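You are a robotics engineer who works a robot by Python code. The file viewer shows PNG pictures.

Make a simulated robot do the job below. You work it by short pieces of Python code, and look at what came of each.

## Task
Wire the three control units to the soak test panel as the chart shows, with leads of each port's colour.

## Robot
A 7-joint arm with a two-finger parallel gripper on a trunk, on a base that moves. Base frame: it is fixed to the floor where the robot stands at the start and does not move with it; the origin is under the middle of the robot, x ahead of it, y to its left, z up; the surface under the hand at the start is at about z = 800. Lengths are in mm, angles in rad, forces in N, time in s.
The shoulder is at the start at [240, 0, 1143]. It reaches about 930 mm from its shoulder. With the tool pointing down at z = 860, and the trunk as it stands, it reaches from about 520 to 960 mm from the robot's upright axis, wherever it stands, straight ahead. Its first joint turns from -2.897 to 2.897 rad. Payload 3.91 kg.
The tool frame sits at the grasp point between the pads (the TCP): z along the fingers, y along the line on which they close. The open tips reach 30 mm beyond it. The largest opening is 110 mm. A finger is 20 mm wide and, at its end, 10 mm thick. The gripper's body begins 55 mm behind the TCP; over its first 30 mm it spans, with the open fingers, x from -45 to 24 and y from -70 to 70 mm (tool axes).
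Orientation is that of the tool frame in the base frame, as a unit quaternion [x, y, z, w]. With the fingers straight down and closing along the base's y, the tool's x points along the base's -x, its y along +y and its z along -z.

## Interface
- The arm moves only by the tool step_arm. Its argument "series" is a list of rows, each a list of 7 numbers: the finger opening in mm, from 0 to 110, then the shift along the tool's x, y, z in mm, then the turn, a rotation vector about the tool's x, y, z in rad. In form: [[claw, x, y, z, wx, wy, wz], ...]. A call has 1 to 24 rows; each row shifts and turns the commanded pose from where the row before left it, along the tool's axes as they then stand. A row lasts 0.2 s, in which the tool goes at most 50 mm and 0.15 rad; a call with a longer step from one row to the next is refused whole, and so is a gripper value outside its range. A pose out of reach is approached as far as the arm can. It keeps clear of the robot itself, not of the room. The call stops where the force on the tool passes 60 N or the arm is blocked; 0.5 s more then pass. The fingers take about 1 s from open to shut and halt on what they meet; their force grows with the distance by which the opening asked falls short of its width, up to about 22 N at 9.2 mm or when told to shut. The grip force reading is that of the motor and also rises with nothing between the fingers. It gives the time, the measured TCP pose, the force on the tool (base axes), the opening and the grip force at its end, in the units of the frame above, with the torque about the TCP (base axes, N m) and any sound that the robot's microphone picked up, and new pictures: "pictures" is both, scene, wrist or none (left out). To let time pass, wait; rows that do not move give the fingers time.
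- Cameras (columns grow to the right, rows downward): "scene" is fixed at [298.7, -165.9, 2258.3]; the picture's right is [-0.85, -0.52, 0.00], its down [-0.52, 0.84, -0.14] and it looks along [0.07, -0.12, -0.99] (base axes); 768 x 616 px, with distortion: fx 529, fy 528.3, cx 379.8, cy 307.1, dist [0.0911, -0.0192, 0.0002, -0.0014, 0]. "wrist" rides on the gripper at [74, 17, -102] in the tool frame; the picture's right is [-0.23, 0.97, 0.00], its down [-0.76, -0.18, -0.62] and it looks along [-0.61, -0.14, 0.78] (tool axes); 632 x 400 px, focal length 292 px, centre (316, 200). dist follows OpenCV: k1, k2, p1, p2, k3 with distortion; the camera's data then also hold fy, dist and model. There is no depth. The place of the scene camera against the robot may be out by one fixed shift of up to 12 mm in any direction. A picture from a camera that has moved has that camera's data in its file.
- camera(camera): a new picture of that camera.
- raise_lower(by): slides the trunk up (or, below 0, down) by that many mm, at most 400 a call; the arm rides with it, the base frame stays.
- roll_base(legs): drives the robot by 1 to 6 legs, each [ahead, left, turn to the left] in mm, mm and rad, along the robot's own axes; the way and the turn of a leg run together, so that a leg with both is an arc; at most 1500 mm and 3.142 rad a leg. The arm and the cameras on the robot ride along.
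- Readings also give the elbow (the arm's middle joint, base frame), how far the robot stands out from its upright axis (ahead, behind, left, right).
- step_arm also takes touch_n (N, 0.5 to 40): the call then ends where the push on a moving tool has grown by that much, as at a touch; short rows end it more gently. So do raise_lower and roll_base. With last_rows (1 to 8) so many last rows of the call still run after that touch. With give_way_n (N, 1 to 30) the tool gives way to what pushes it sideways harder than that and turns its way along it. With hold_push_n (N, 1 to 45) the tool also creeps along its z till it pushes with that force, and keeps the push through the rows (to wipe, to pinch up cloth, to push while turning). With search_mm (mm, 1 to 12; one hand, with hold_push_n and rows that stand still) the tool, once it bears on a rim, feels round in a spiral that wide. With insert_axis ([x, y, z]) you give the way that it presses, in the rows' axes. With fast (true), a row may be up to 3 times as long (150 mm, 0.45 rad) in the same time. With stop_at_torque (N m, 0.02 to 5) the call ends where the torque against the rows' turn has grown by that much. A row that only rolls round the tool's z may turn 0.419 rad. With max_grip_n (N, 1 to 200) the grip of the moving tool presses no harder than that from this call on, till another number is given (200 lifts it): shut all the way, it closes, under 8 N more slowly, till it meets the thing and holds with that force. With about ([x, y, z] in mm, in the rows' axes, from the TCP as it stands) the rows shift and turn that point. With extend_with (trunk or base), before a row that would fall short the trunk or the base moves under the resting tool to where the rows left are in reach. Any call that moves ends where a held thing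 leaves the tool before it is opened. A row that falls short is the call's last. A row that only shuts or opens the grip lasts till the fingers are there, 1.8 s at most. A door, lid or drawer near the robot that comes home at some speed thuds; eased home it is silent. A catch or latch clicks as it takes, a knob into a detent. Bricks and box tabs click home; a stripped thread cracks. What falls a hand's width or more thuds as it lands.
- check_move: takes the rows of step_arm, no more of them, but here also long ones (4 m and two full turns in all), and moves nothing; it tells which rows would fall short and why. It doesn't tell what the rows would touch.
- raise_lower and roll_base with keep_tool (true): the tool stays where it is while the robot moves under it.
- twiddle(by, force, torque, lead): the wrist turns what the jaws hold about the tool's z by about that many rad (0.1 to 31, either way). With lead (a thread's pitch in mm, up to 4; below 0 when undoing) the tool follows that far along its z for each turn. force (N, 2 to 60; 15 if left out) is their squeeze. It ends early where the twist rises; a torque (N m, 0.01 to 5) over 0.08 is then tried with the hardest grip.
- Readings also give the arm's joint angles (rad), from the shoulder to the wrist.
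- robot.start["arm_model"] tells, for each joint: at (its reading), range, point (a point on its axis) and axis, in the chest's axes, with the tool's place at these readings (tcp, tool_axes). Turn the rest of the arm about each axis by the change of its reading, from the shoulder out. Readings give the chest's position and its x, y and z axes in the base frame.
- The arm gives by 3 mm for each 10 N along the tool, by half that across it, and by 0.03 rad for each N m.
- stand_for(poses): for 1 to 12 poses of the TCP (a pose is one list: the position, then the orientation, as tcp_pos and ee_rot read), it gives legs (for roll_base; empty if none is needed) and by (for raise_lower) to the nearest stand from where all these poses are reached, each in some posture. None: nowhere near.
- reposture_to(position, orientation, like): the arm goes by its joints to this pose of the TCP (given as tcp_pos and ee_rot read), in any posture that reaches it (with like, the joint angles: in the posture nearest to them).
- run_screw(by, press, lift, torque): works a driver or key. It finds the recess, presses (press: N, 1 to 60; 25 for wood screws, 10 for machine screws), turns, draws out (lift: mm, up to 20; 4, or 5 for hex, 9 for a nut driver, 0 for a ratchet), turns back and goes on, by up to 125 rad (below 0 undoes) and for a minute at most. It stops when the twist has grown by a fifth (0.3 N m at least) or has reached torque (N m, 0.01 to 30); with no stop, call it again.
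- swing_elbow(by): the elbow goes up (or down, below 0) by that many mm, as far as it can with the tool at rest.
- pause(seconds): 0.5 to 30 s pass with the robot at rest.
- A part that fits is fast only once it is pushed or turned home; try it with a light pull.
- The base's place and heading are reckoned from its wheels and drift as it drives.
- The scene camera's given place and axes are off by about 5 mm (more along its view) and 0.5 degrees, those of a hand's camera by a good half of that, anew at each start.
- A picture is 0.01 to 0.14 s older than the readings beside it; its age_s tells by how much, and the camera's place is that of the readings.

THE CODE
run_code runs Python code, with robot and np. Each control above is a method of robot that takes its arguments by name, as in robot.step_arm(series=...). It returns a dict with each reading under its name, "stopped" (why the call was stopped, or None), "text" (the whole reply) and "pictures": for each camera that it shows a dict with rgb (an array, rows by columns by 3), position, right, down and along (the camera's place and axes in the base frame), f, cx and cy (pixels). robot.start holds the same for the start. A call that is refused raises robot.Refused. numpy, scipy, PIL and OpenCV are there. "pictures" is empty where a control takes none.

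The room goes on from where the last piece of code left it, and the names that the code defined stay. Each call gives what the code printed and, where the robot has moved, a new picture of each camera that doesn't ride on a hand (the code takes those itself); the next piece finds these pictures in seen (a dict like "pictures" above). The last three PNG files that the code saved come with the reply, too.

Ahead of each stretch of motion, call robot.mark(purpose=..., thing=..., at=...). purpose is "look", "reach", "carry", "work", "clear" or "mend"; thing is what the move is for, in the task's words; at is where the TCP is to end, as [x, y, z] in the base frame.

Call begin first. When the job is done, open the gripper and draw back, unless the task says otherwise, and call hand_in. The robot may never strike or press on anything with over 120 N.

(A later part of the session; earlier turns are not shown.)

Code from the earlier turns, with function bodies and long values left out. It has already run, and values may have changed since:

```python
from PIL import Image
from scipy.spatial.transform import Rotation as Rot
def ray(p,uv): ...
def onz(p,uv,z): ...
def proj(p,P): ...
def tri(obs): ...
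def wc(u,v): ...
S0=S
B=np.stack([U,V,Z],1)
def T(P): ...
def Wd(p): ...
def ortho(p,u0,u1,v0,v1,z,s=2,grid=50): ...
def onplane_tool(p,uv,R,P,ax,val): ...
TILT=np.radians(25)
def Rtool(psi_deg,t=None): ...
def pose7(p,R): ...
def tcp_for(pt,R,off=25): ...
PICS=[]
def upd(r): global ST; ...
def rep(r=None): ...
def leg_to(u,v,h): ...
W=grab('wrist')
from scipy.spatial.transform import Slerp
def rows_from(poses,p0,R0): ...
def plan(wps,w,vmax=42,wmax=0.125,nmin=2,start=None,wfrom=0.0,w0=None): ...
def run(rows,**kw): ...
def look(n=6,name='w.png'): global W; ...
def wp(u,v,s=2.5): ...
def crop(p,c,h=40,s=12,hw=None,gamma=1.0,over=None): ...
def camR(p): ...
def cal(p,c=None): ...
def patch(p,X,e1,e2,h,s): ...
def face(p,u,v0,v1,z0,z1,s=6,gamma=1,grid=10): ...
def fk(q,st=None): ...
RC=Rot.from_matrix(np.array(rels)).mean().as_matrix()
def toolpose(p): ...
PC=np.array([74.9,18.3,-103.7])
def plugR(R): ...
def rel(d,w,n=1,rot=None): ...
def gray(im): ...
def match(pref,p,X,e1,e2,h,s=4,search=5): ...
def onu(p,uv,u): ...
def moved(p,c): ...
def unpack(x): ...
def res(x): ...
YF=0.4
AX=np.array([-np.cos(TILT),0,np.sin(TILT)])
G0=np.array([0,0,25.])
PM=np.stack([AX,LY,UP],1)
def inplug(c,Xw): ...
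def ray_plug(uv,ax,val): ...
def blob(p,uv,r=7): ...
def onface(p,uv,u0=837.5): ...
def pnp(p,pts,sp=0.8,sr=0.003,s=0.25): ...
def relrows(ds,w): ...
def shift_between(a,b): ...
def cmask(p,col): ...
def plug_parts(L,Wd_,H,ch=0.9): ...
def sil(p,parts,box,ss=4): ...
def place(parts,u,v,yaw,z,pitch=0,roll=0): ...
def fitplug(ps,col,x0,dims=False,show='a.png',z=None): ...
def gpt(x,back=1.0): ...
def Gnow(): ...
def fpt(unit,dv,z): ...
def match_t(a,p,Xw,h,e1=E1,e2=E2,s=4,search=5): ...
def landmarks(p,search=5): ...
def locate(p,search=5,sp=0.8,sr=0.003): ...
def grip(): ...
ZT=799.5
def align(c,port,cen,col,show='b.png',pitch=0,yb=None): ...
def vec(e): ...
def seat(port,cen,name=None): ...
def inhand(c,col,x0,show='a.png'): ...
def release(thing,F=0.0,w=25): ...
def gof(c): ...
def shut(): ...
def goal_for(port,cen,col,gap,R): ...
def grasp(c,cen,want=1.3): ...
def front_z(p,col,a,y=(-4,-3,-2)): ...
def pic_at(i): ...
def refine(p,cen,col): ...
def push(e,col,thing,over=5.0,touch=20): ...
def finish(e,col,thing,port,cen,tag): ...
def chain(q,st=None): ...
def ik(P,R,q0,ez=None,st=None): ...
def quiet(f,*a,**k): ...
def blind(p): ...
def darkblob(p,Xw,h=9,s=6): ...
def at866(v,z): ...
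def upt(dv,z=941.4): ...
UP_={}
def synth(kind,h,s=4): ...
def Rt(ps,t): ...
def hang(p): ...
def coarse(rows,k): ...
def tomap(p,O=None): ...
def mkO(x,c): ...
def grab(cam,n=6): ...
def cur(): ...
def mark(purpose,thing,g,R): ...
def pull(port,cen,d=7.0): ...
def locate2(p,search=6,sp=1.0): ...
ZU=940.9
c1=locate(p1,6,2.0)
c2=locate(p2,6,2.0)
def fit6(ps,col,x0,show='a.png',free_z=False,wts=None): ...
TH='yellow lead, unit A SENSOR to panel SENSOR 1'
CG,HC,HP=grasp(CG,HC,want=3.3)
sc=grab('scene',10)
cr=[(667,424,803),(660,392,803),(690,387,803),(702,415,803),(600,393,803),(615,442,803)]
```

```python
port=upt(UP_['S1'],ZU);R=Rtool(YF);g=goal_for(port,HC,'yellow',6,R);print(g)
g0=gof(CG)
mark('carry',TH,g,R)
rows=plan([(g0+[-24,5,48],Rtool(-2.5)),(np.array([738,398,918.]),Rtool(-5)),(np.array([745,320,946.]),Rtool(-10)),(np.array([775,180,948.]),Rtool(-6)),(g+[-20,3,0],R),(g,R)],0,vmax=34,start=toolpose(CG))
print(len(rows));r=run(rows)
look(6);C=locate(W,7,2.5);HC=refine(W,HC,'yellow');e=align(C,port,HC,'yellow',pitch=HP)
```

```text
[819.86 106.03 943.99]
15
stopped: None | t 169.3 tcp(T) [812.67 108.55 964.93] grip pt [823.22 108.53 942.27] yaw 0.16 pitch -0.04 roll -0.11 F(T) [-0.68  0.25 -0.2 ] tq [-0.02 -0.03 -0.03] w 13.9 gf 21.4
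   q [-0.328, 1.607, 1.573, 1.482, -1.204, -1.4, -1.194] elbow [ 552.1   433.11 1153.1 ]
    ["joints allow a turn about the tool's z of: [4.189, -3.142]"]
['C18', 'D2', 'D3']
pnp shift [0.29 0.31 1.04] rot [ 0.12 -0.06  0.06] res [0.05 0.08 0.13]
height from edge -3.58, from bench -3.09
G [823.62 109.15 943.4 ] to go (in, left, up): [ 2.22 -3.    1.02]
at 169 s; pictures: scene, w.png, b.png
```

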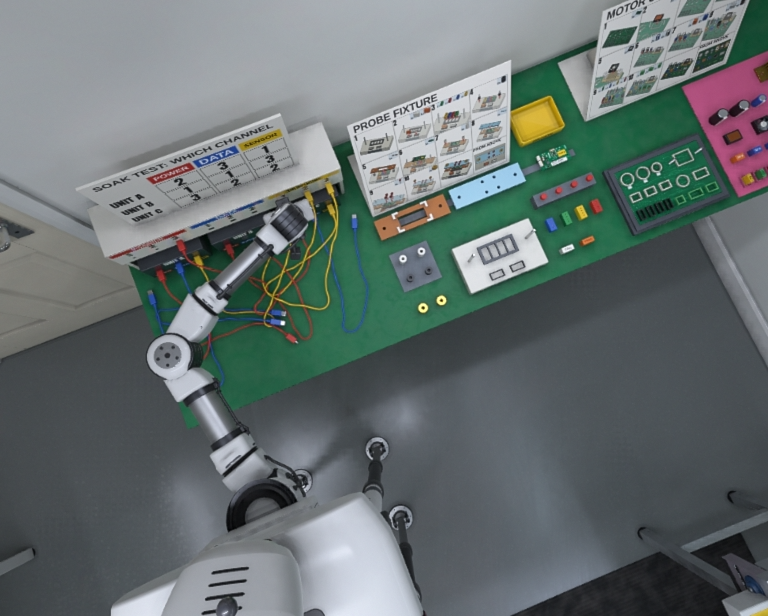

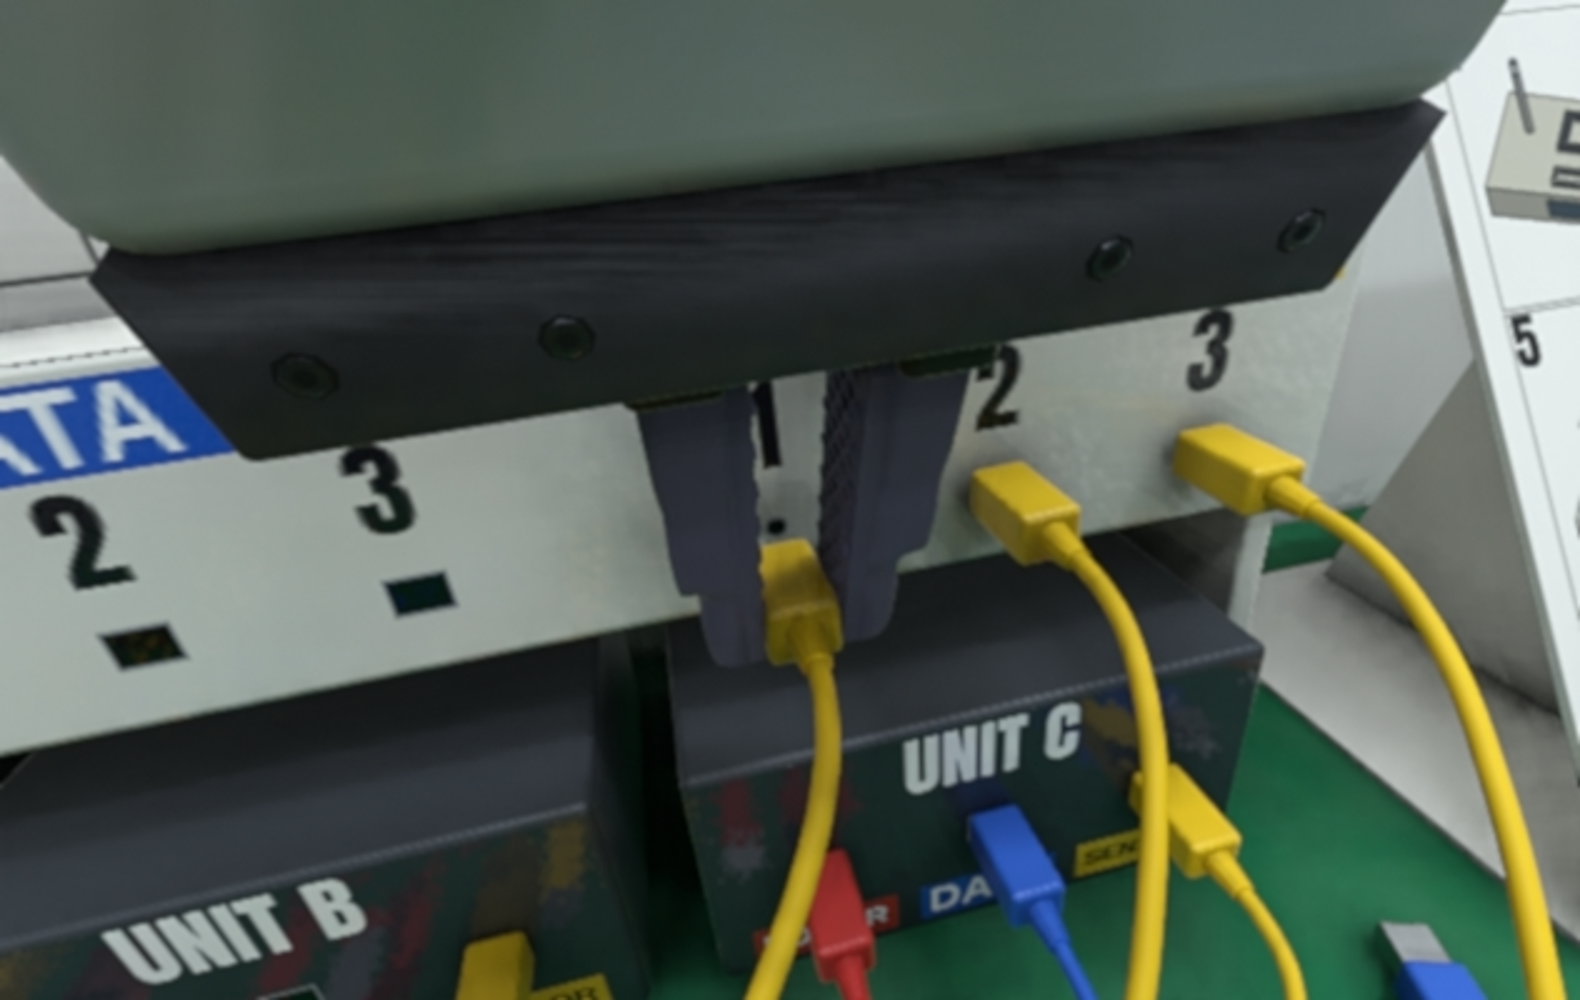

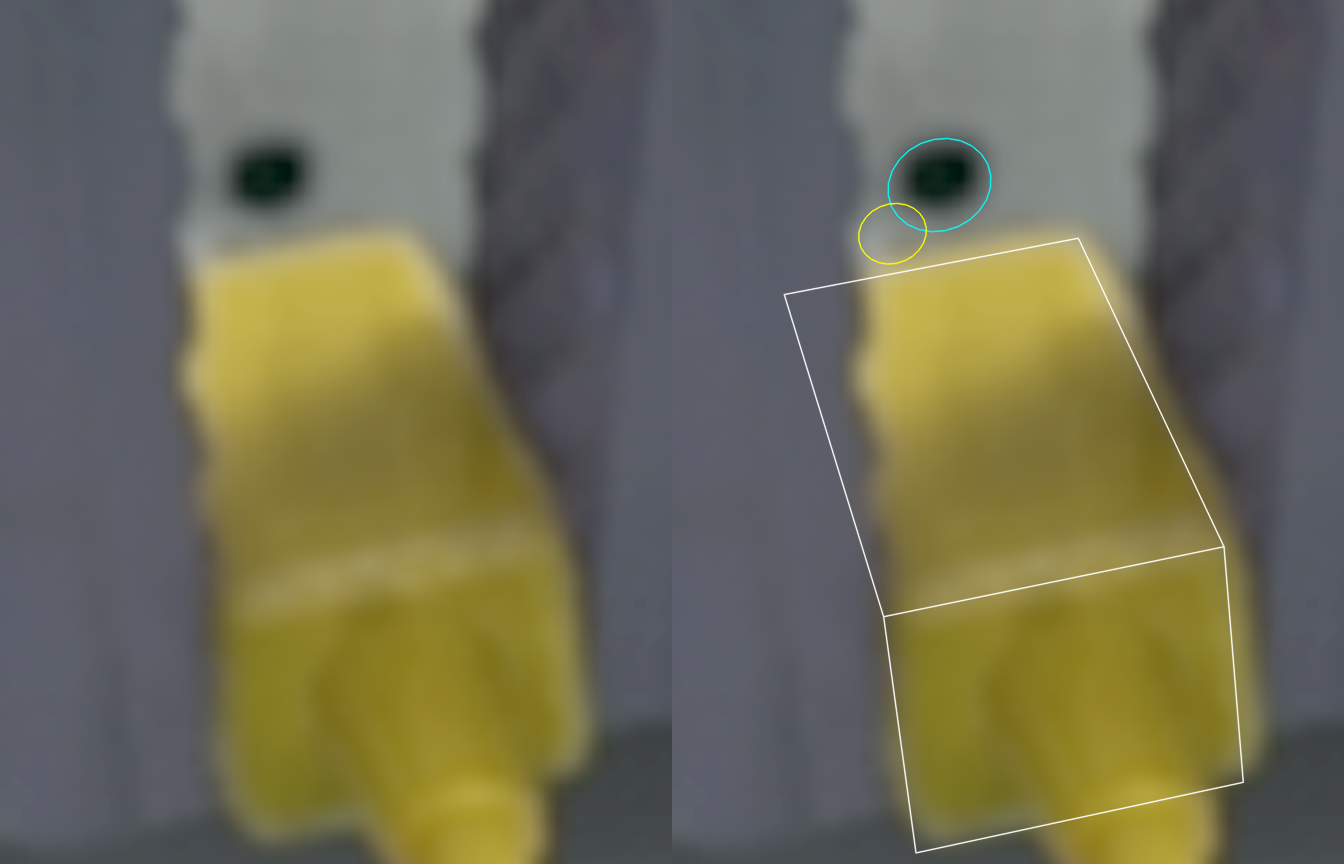

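```python
r=run(relrows([vec([0,-1.4,0.6]),vec([0,-1.1,0.5])],0))
look(6);C=locate(W,7,2.5);e=align(C,port,HC,'yellow',pitch=HP)
```

```text
stopped: None | t 170.1 tcp(T) [810.68 106.95 966.89] grip pt [821.2  106.94 944.21] yaw 0.18 pitch -0.11 roll -0.12 F(T) [ 0.63  0.83 -0.3 ] tq [ 0.04 -0.02 -0.02] w 13.9 gf 22.0
   q [-0.323, 1.607, 1.573, 1.484, -1.203, -1.403, -1.199] elbow [ 551.55  430.12 1151.  ]
    ["joints allow a turn about the tool's z of: [4.189, -3.142]"]
['C18', 'D2', 'D3']
pnp shift [ 1.05 -1.03 -0.06] rot [ 0.11 -0.07  0.07] res [0.07 0.1  0.18]
G [822.38 106.22 944.27] to go (in, left, up): [ 3.48 -0.09  0.18]
at 170 s; pictures: scene, w.png, b.png
```

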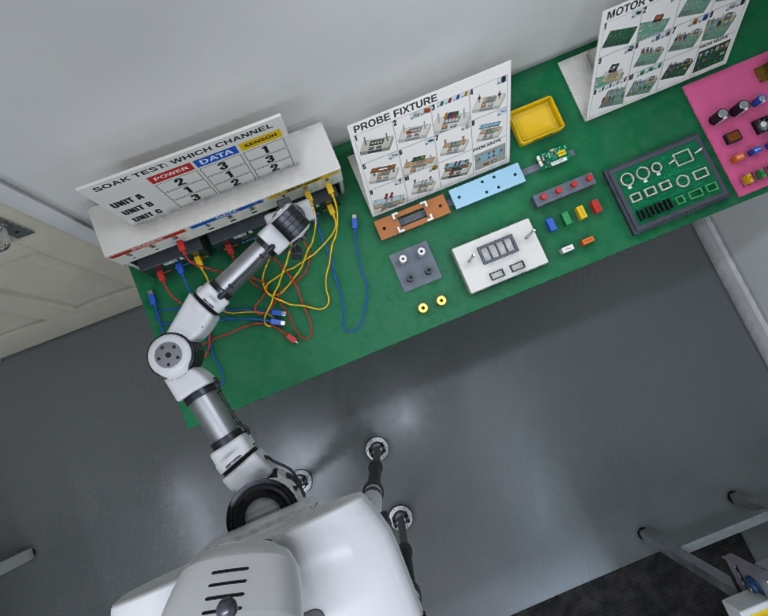

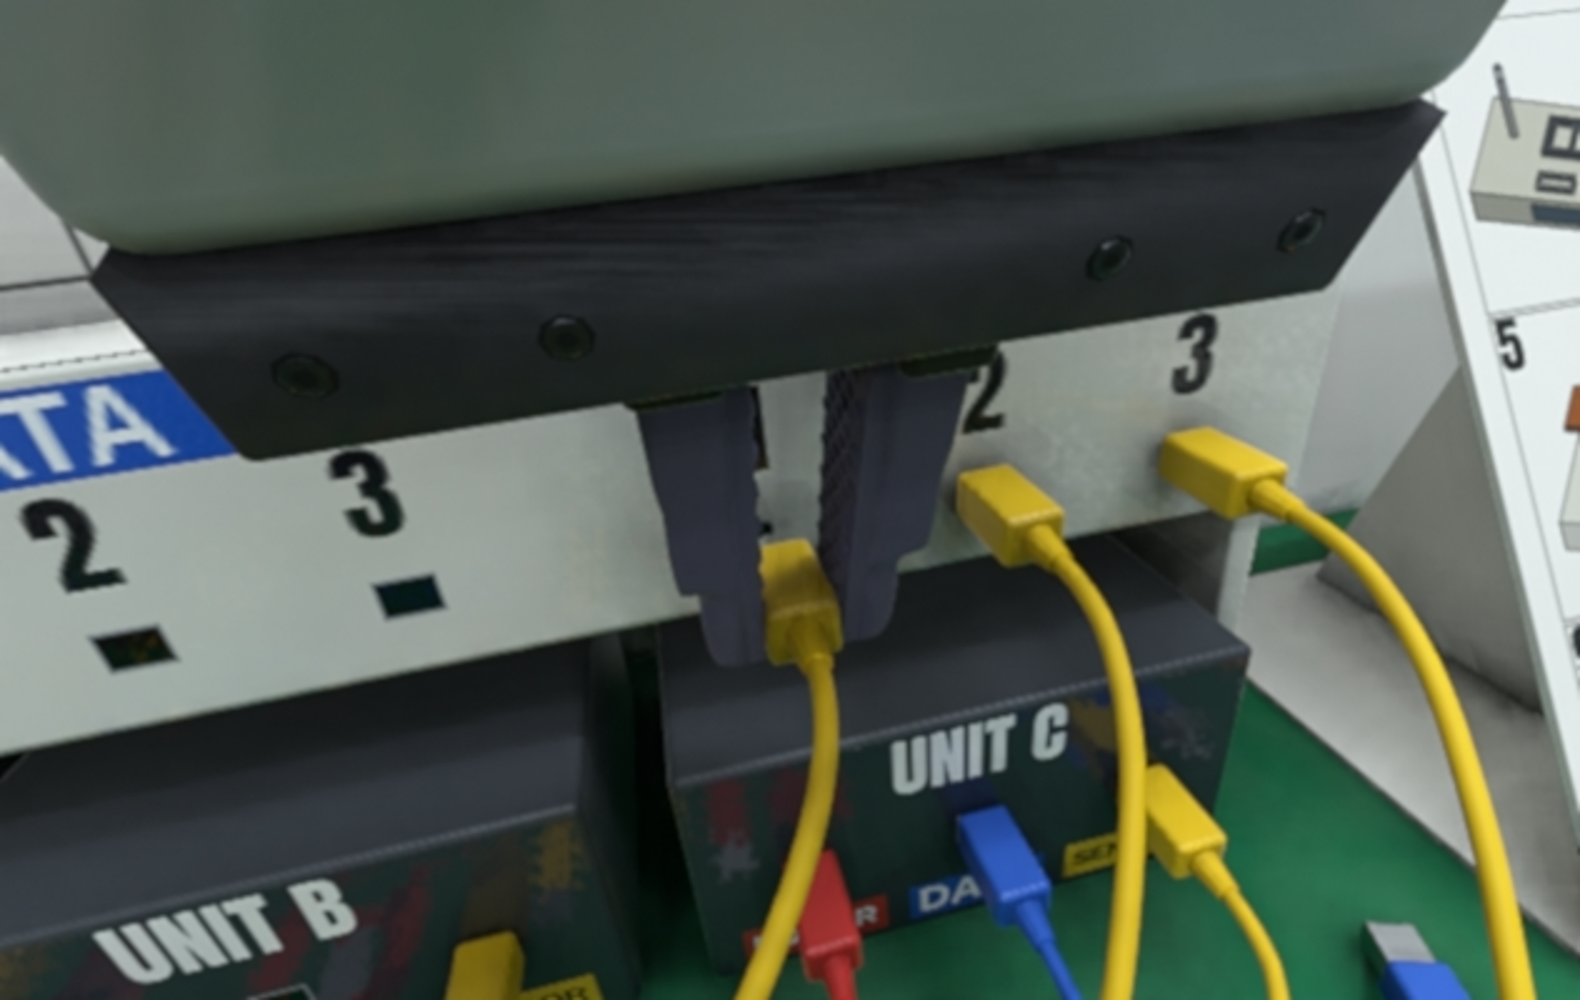

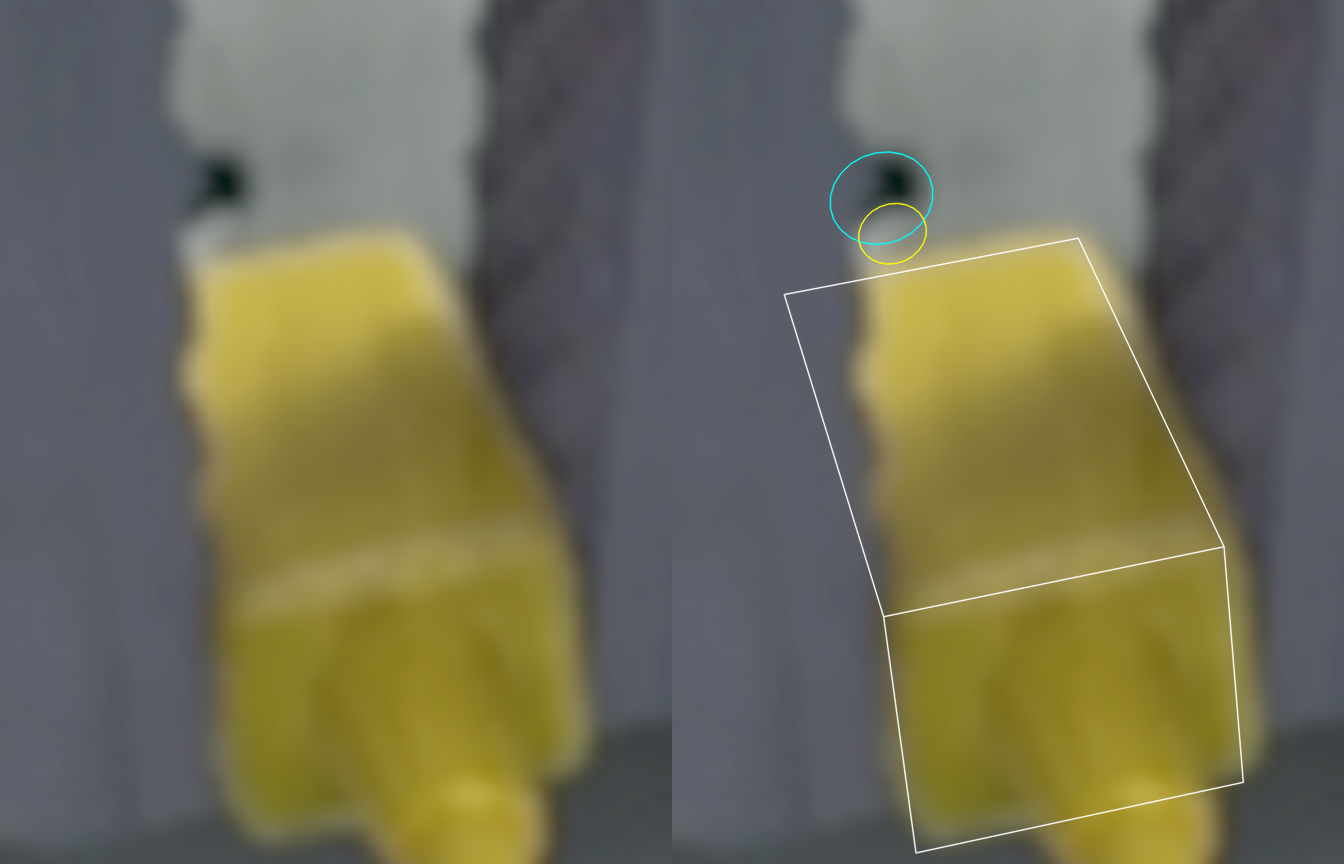

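```python
C,F=finish(np.array([e[0],0,0.3]),'yellow',TH,port,HC,'S1')
sc=grab('scene',8)
Image.fromarray(ortho(sc,430,900,-160,620,803,1.9,50)).save('s.png')
```

```text
stopped: None | t 172.5 tcp(T) [829.15 106.36 967.52] grip pt [839.41 106.45 944.72] yaw 0.26 pitch -0.78 roll 0.11 F(T) [-11.4    3.47  -1.1 ] tq [0.05 0.29 0.05] w 13.9 gf 22.3
   q [-0.29, 1.599, 1.562, 1.388, -1.215, -1.398, -1.134] elbow [ 552.14  417.21 1149.1 ]
    ["joints allow a turn about the tool's z of: [4.189, -3.142]", 'heard: snap']
stopped: None | t 173.1 tcp(T) [830.49 106.28 965.94] grip pt [841.14 106.27 943.32] yaw 0.17 pitch 0.22 roll -0.11 F(T) [5.6  0.11 0.1 ] tq [-0.03 -0.15 -0.05] w 13.9 gf 22.1
   q [-0.298, 1.597, 1.564, 1.41, -1.196, -1.391, -1.15] elbow [ 555.54  421.03 1145.2 ]
    ["joints allow a turn about the tool's z of: [4.189, -3.142]"]
['C18', 'D3', 'S2n']
pnp shift [-1.05 -0.34  0.55] rot [ 0.1  -0.12 -0.02] res [0.1  0.05 0.13]
port in plug frame [16.87  0.45 -3.29]  body-to-face gap -0.42
pull force 5.6
at 173 s; pictures: scene, w.png, s.png
```

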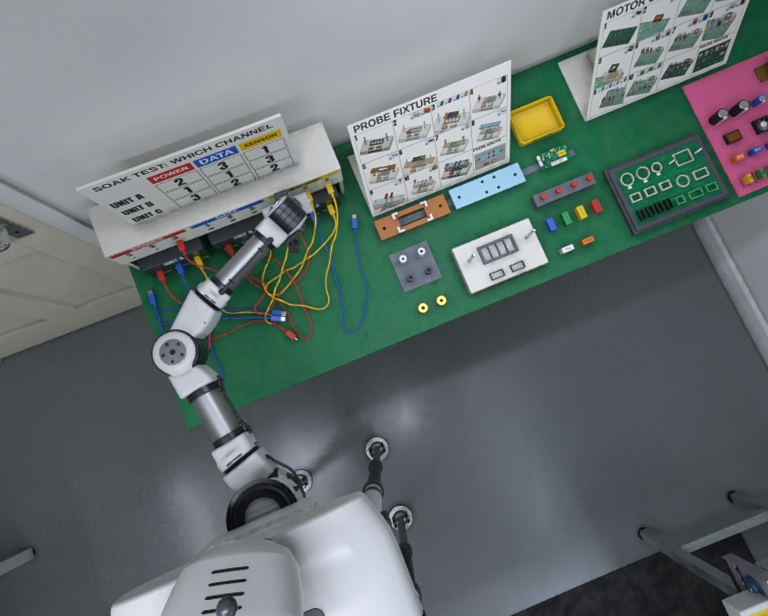

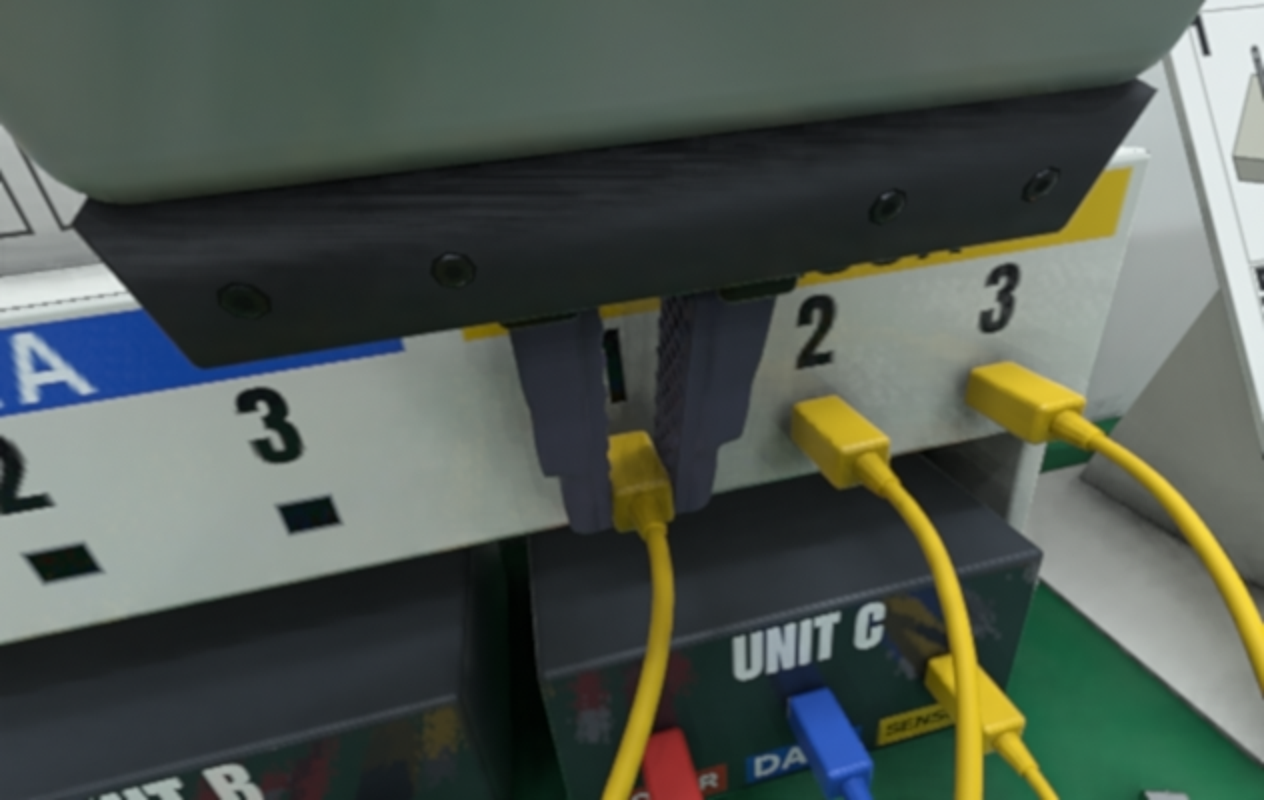

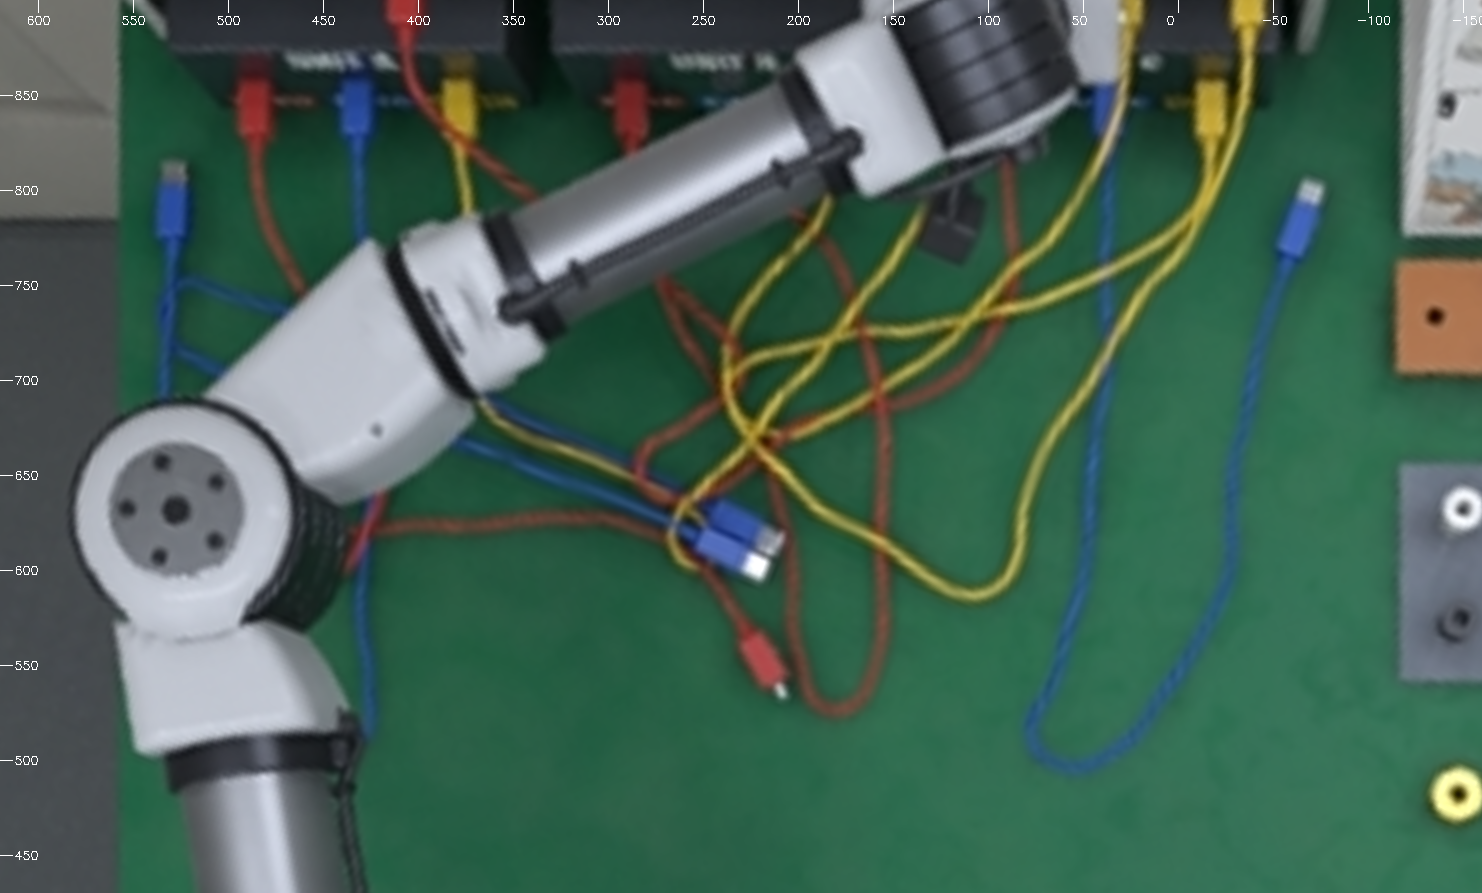

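```python
def on_u(p,uv,u):
    d=ray(p,uv) if False else None
    Rc=camR(p);d=Rc@np.array([(uv[0]-p['cx'])/p['f'],(uv[1]-p['cy'])/p['f'],1]);o=T(np.array(p['position']));d=T(d)
    return o+d*(u-o[0])/d[0]
print('unit B top',on_u(c1,wp(1010,718),835.5),on_u(c1,wp(1527,597),836.3))
print('panel bottom',on_u(c1,wp(90,745),854),on_u(c1,wp(930,580),855),on_u(c1,wp(1578,447),856))
def tool_ray(uv):
    d=RC@np.array([(uv[0]-316)/292,(uv[1]-200)/292,1]);return PC,d
for nm,q in [('lowL',(250,458)),('lowR',(1320,288)),('upL',(92,280)),('upR',(1445,115)),('fingL shoulder',(682,595)),('fingR shoulder',(925,548)),('fingL top',(635,410)),('fingR top',(968,372))]:
    o,d=tool_ray(wp(*q));print(nm,'z=-55:',o+d*(-55-o[2])/d[2],' x=24:',o+d*(24-o[0])/d[0],' x=10',o+d*(10-o[0])/d[0])
idx=[i for i in range(len(PICS)) if np.linalg.norm(gof(PICS[i][0])-[767,409,852])<6 or np.linalg.norm(gof(PICS[i][0])-[785,405,810])<6];print(idx)
c3=quiet(locate,PICS[idx[0]][0],6,1.5);c4=quiet(locate,PICS[idx[-1]][0],6,1.5)
x6=fit6([c1,c3,c4],'red',(805,253,56,-12,0,811),free_z=True)
```

```text
unit B top [835.5  331.28 885.42] [836.3  167.15 884.11]
panel bottom [854.   543.34 922.52] [855.   345.27 919.82] [856.   137.49 919.08]
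lowL z=-55: [ 21.63  55.27 -55.  ]  x=24: [ 24.    53.62 -57.17]  x=10 [ 10.    63.34 -44.37]
lowR z=-55: [ 21.46 -54.6  -55.  ]  x=24: [ 24.   -51.14 -57.32]  x=10 [ 10.   -70.23 -44.56]
upL z=-55: [-11.24  78.44 -55.  ]  x=24: [ 24.    53.84 -74.92]  x=10 [ 10.    63.61 -67.01]
upR z=-55: [ -11.05 -100.66  -55.  ]  x=24: [ 24.   -52.15 -74.86]  x=10 [ 10.   -71.52 -66.93]
fingL shoulder z=-55: [ 44.49  19.66 -55.  ]  x=24: [ 24.    20.57 -22.19]  x=10 [10.   21.19  0.23]
fingR shoulder z=-55: [ 44.59  -0.11 -55.  ]  x=24: [ 24.   -12.61 -21.92]  x=10 [ 10.   -21.12   0.58]
fingL top z=-55: [ 23.37  21.17 -55.  ]  x=24: [ 24.    21.14 -55.6 ]  x=10 [ 10.    21.92 -42.36]
fingR top z=-55: [ 25.54 -11.46 -55.  ]  x=24: [ 24.   -12.39 -53.48]  x=10 [ 10.   -20.83 -39.67]
[77, 78, 79, 80]
red [805.57 254.09  49.42 -20.27 -10.42 812.13] z 812.1 cost 134.2
at 173 s; pictures: a.png
```

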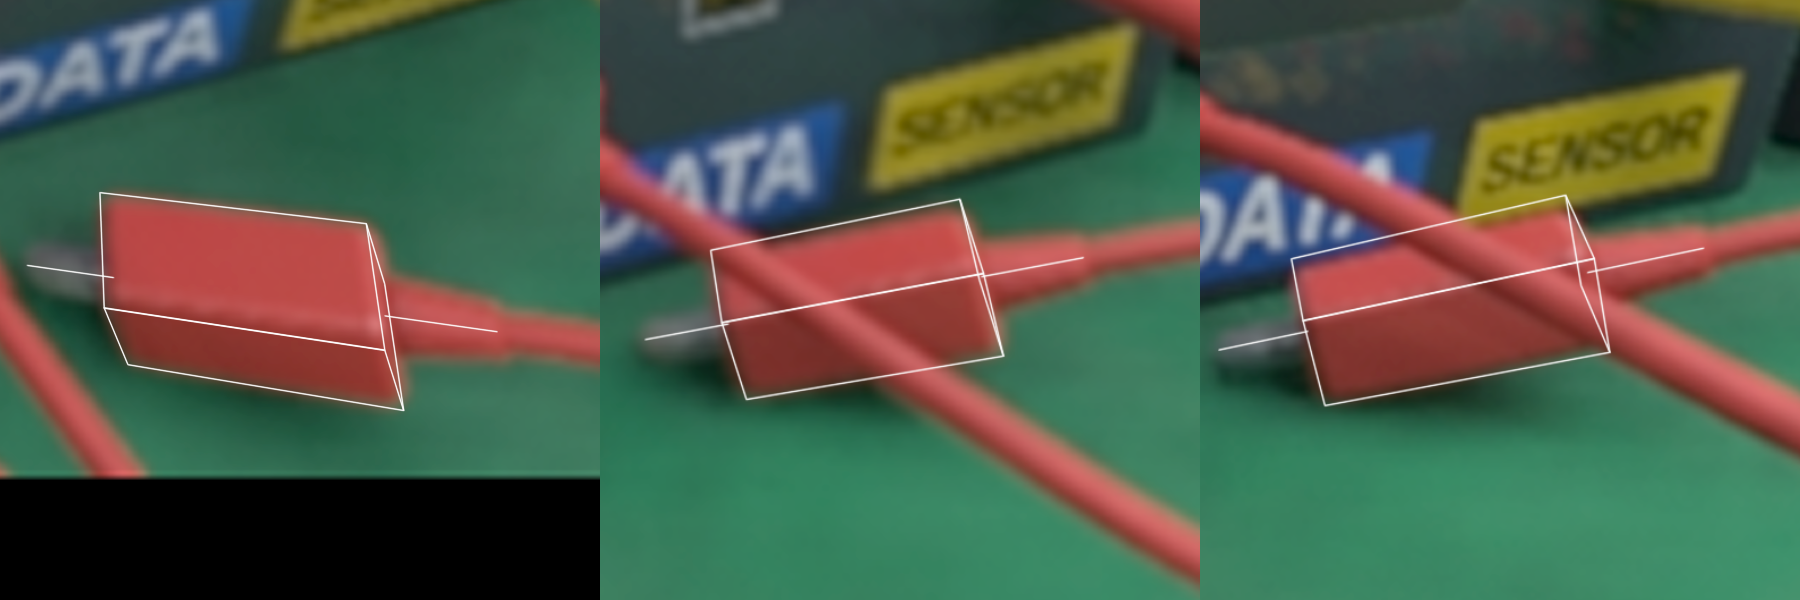

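```python
def Rplug(x): return B@Rot.from_euler('ZYX',[x[2],-x[3],x[4]],degrees=True).as_matrix()
def Rgrip(x,rel):
    """tool orientation for plug pose x with the tool tilted rel degrees against the plug"""
    return Rplug(x)@B.T@Rtool(0,np.radians(rel))
def boxpts(x0,x1,y0,y1,z0,z1,n=9):
    return np.array([(a,b,c) for a in np.linspace(x0,x1,n) for b in np.linspace(y0,y1,n) for c in np.linspace(z0,z1,n)])
def hand(w):
    h=w/2
    return {'body':boxpts(-24,24,-70,70,-85,-55),'front':boxpts(-45,0,-30,30,-130,-55),'back':boxpts(-32,32,-76,76,-150,-85),'cam':boxpts(55,95,-5,40,-125,-85,5),
     'tips':np.vstack([boxpts(-10,10,h,h+10,0,30,4),boxpts(-10,10,-h-10,-h,0,30,4)]),'fing':np.vstack([boxpts(-10,10,h,h+15,-55,0,4),boxpts(-10,10,-h-15,-h,-55,0,4)])}
def boxd(q,lo,hi):
    d=np.maximum(np.array(lo)-q,q-np.array(hi));return np.where((d>0).any(1),np.linalg.norm(np.maximum(d,0),axis=1),d.max(1)).min()
def clear(g,R,w,plugs=()):
    P=Wd(g)-25*R[:,2];out={}
    for k,p in hand(w).items():
        q=(P+p@R.T)@B
        d={'units':boxd(q,(835,-30,700),(1000,525,885.5)),'panel':boxd(q,(854,-60,918),(1000,560,1020)),'bench':q[:,2].min()-ZT}
        for nm,c in plugs: d[nm]=boxd(q,(c[0]-36,c[1]-7,c[2]-6),(c[0],c[1]+7,c[2]+6))
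        m=min(d,key=d.get);out[k]='%s %.0f'%(m,d[m])
    return out
PL=[('BP',T(fpt(1,52,841.35))),('BS',T(fpt(1,-52,841.35))),('S1',T(upt(UP_['S1'],ZU))),('P3',T(upt(UP_['P3'],ZU)))]
for rel in (25,32,38,45):
    R=Rgrip(x6,rel);g=np.array([x6[0],x6[1],x6[5]])+T(Rplug(x6)@np.array([-2,0,3.5]))
    print(rel,g,clear(g,R,26,PL))
print(PM,G0,AX,TILT)
```

```text
25 [804.64 253.98 816.05] {'body': 'panel -3', 'front': 'units 16', 'back': 'panel -9', 'cam': 'BS 86', 'tips': 'units 5', 'fing': 'units 7'}
32 [804.64 253.98 816.05] {'body': 'panel 3', 'front': 'units 21', 'back': 'panel -1', 'cam': 'BS 82', 'tips': 'units 5', 'fing': 'units 9'}
38 [804.64 253.98 816.05] {'body': 'panel 8', 'front': 'units 25', 'back': 'panel 6', 'cam': 'BS 79', 'tips': 'bench 5', 'fing': 'units 11'}
45 [804.64 253.98 816.05] {'body': 'units 14', 'front': 'units 29', 'back': 'panel 15', 'cam': 'bench 70', 'tips': 'bench 4', 'fing': 'units 13'}
[[-0.91  0.   -0.42]
 [ 0.    1.    0.  ]
 [ 0.42  0.   -0.91]] [ 0.  0. 25.] [-0.91  0.    0.42] 0.4363323129985824
at 173 s; pictures: none, as the robot has not moved
```

```python
def settilt(deg):
    global TILT,PM,AX
    TILT=np.radians(deg);c,s=np.cos(TILT),np.sin(TILT)
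    PM=np.array([[-c,0,-s],[0,1,0],[s,0,-c]]);AX=PM[:,0].copy()
def walk(rows,start):
    P,R=start;out=[]
    for r_ in rows:
        P=P+R@np.array(r_[1:4]);R=R@Rot.from_rotvec(r_[4:]).as_matrix();out.append((T(P+25*R[:,2]),R,r_[0]))
    return out
Rg=Rgrip(x6,44);gg=np.array([x6[0],x6[1],x6[5]])+T(Rplug(x6)@np.array([-2.5,0,3.0]))
gh=gg-T(Rg[:,2])*42;print(gg,gh)
g0=gof(C)
Rm=Slerp([0,1],Rot.from_matrix(np.array([Rtool(YF),Rg])))
wps=[(g0+[-12,0,24],Rtool(YF)),(np.array([800,175,962.]),Rm(0.35).as_matrix()),(np.array([782,228,915.]),Rm(0.8).as_matrix()),(gh,Rg)]
rows=plan(wps,26,start=toolpose(C));print(len(rows))
for g_,R_,w_ in walk(rows,toolpose(C)): print(g_,clear(g_,R_,w_,PL))
R45=Rtool(YF,np.radians(44))
more=rows_from([(Wd(gg)-25*Rg[:,2],Rg,26),(Wd((790,400,965))-25*R45[:,2],R45,0),(Wd((842,505,944))-25*R45[:,2],R45,0)],Wd(gh)-25*Rg[:,2],Rg)
print(robot.check_move(series=rows+more)['text'])
```

```text
[804.3  253.44 815.76] [789.04 244.03 853.74]
11
[833.91 106.04 959.44] {'body': 'panel 39', 'front': 'panel 34', 'back': 'panel 65', 'cam': 'panel 118', 'tips': 'S1 7', 'fing': 'panel 22'}
[822.21 109.95 967.87] {'body': 'panel 51', 'front': 'panel 46', 'back': 'panel 76', 'cam': 'panel 130', 'tips': 'S1 14', 'fing': 'panel 32'}
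[811.49 134.91 966.24] {'body': 'panel 53', 'front': 'panel 50', 'back': 'panel 78', 'cam': 'panel 139', 'tips': 'S1 16', 'fing': 'panel 40'}
[802.98 165.4  963.44] {'body': 'panel 54', 'front': 'panel 53', 'back': 'panel 78', 'cam': 'panel 145', 'tips': 'panel 34', 'fing': 'panel 45'}
[796.19 184.86 959.09] {'body': 'panel 53', 'front': 'panel 54', 'back': 'panel 76', 'cam': 'panel 148', 'tips': 'panel 39', 'fing': 'panel 50'}
[789.7  200.4  949.88] {'body': 'panel 49', 'front': 'panel 54', 'back': 'panel 70', 'cam': 'S1 148', 'tips': 'panel 44', 'fing': 'panel 54'}
[784.55 214.03 936.07] {'body': 'panel 45', 'front': 'panel 54', 'back': 'panel 61', 'cam': 'S1 143', 'tips': 'panel 47', 'fing': 'panel 57'}
[782.06 226.04 918.43] {'body': 'panel 42', 'front': 'panel 55', 'back': 'panel 50', 'cam': 'S1 136', 'tips': 'units 46', 'fing': 'panel 57'}
[783.95 236.45 890.24] {'body': 'panel 36', 'front': 'panel 53', 'back': 'panel 38', 'cam': 'S1 123', 'tips': 'units 28', 'fing': 'units 50'}
[787.57 242.25 863.21] {'body': 'panel 29', 'front': 'panel 49', 'back': 'panel 31', 'cam': 'S1 115', 'tips': 'BS 22', 'fing': 'units 31'}
[789.04 244.03 853.74] {'body': 'panel 27', 'front': 'panel 48', 'back': 'panel 29', 'cam': 'bench 110', 'tips': 'units 21', 'fing': 'units 28'}
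every row is in reach
at 173 s; pictures: scene
```

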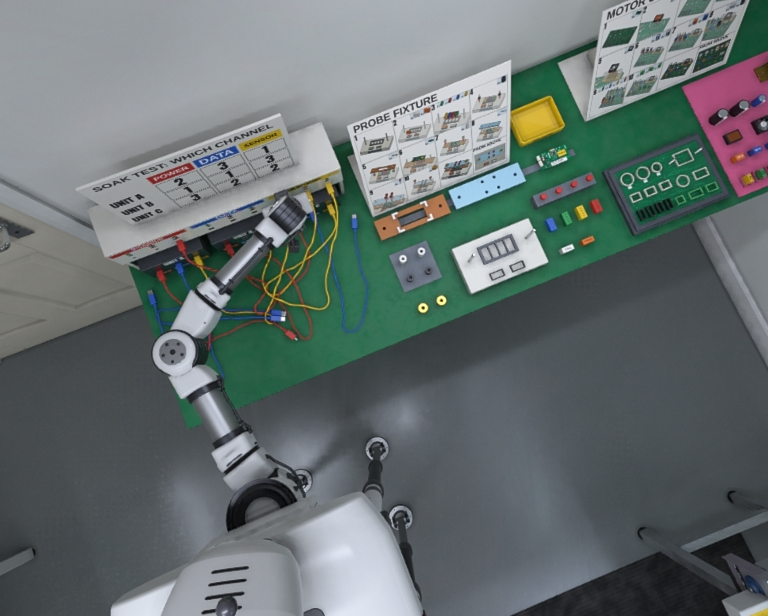

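```python
C=release(TH,F)
g0=gof(C);print(g0)
TH='red lead, unit B POWER to panel POWER 1'
mark('reach',TH,gg,Rg)
wps[0]=(g0+[-12,0,25],Rtool(YF))
rows=plan(wps,26,start=toolpose(C));r=run(rows)
look(6);C=locate2(W,sp=2.0,search=7);print(gof(C))
x6h=fit6([C],'red',x6,free_z=True)
```

```text
['C18', 'D3']
pnp shift [-0.56  0.31  1.07] rot [0.01 0.02 0.  ] res [0.06 0.06]
[840.61 105.72 943.9 ]
stopped: None | t 176.8 tcp(T) [779.17 241.47 876.16] grip pt [788.3  247.07 853.57] yaw 53.03 pitch -1.51 roll -9.97 F(T) [ 0.34 -0.13  0.2 ] tq [ 0.03 -0.01 -0.01] w 26.1 gf 0.0
   q [-0.562, 1.466, 1.665, 1.681, -1.016, -1.545, -2.121] elbow [ 519.54  513.   1096.  ]
    ["joints allow a turn about the tool's z of: [5.236, -1.92]"]
['B34', 'B18', 'B-17', 'B-68']
shift [-1.68 -2.21  0.28] rot [-0.01 -0.08  0.02] res [0.13 0.1  0.1  0.12]
[786.7  244.9  854.21]
red [805.65 252.57  49.26 -18.98  -1.01 811.64] z 811.6 cost 4.4
at 177 s; pictures: scene, w.png, a.png
```

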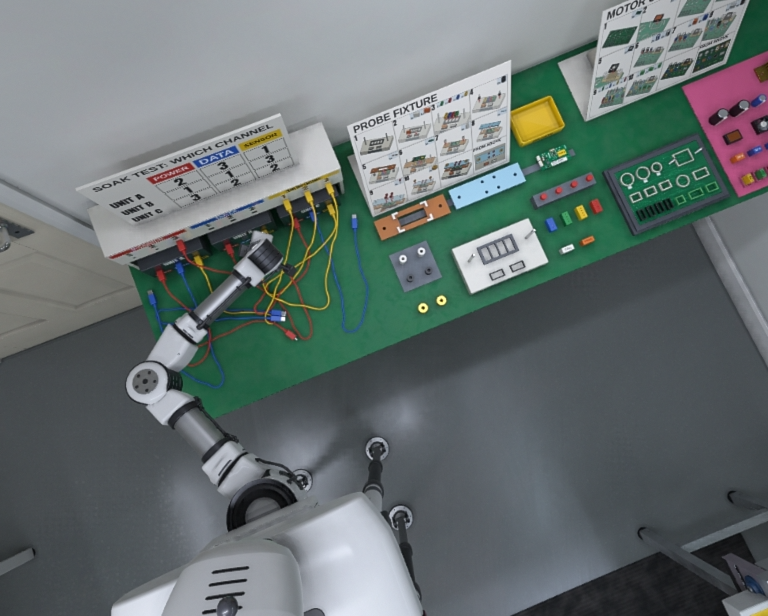

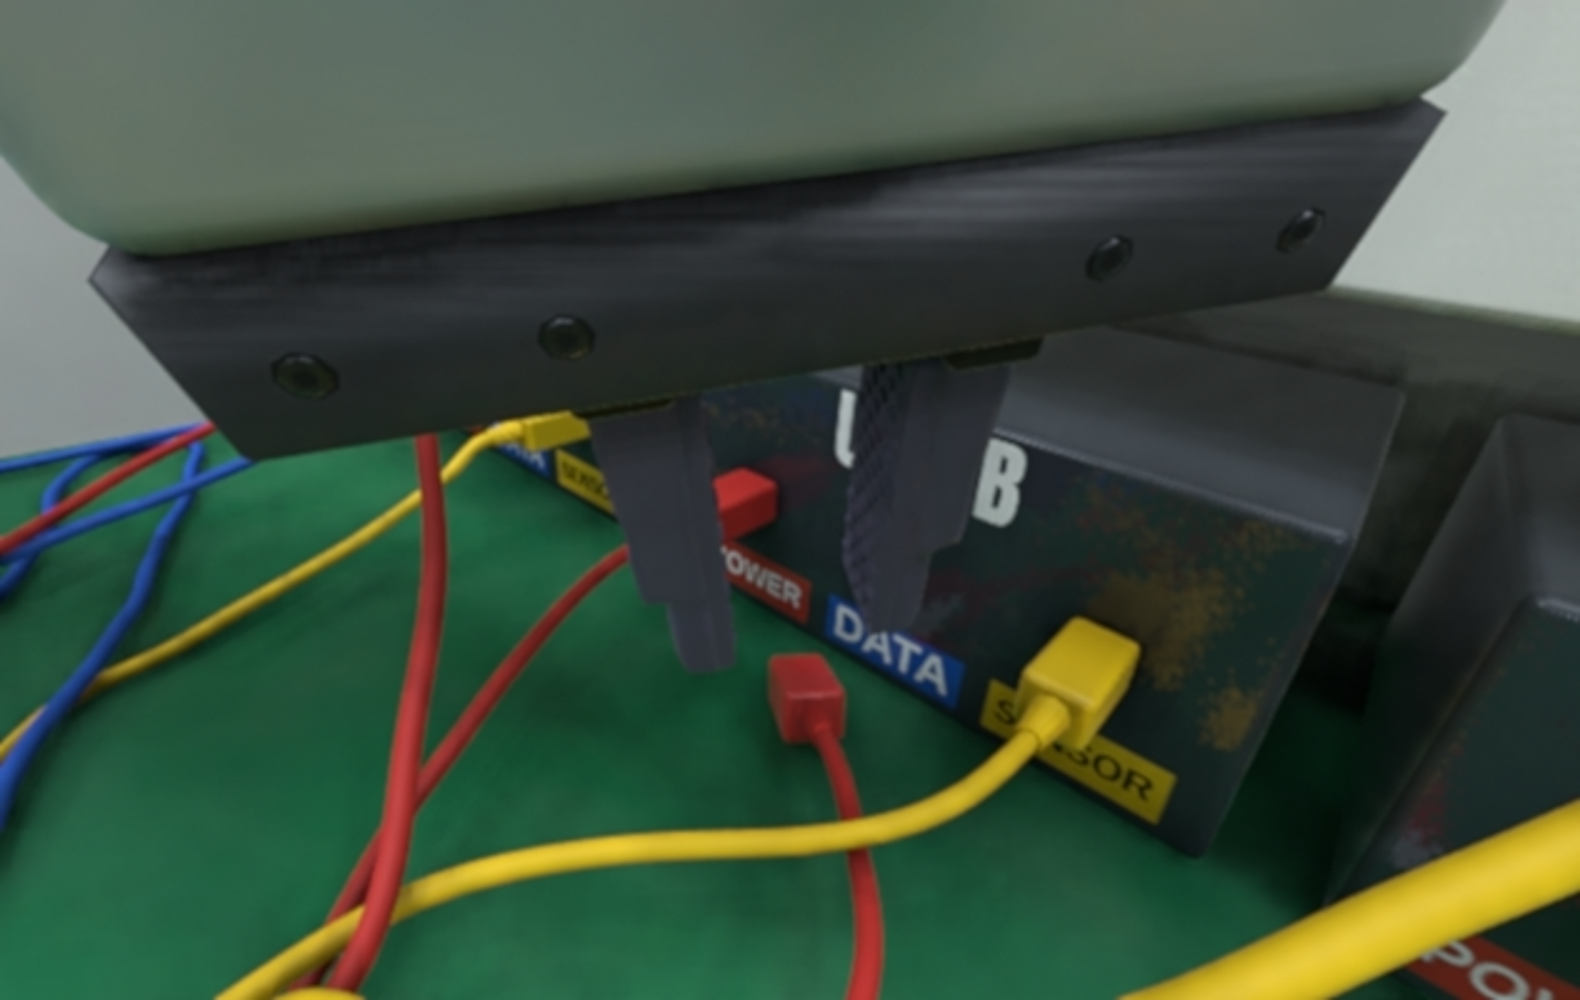

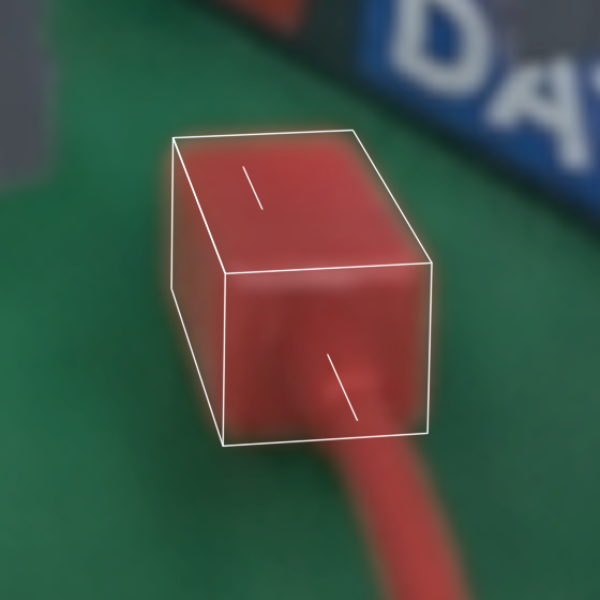

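```python
CH6=C
x6=fit6([c1,c2,C],'red',x6h,free_z=True)
for ro in (0,-4,-7):
    xx=x6.copy();xx[4]=ro
    R=Rgrip(xx,45);g=np.array([x6[0],x6[1],x6[5]])+T(Rplug(xx)@np.array([-2.5,0,3.0]))
    print(ro,g,clear(g,R,24,PL))
```

```text
red [806.17 253.13  49.18 -20.63  -2.75 811.13] z 811.1 cost 52.4
0 [805.33 252.16 814.82] {'body': 'units 2', 'front': 'units 18', 'back': 'panel 2', 'cam': 'BS 71', 'tips': 'units 6', 'fing': 'units 10'}
-4 [805.17 252.3  814.81] {'body': 'units 6', 'front': 'units 22', 'back': 'panel 6', 'cam': 'BS 73', 'tips': 'bench 5', 'fing': 'units 11'}
-7 [805.05 252.39 814.8 ] {'body': 'units 9', 'front': 'units 25', 'back': 'panel 10', 'cam': 'bench 72', 'tips': 'bench 4', 'fing': 'units 12'}
at 177 s; pictures: a.png
```

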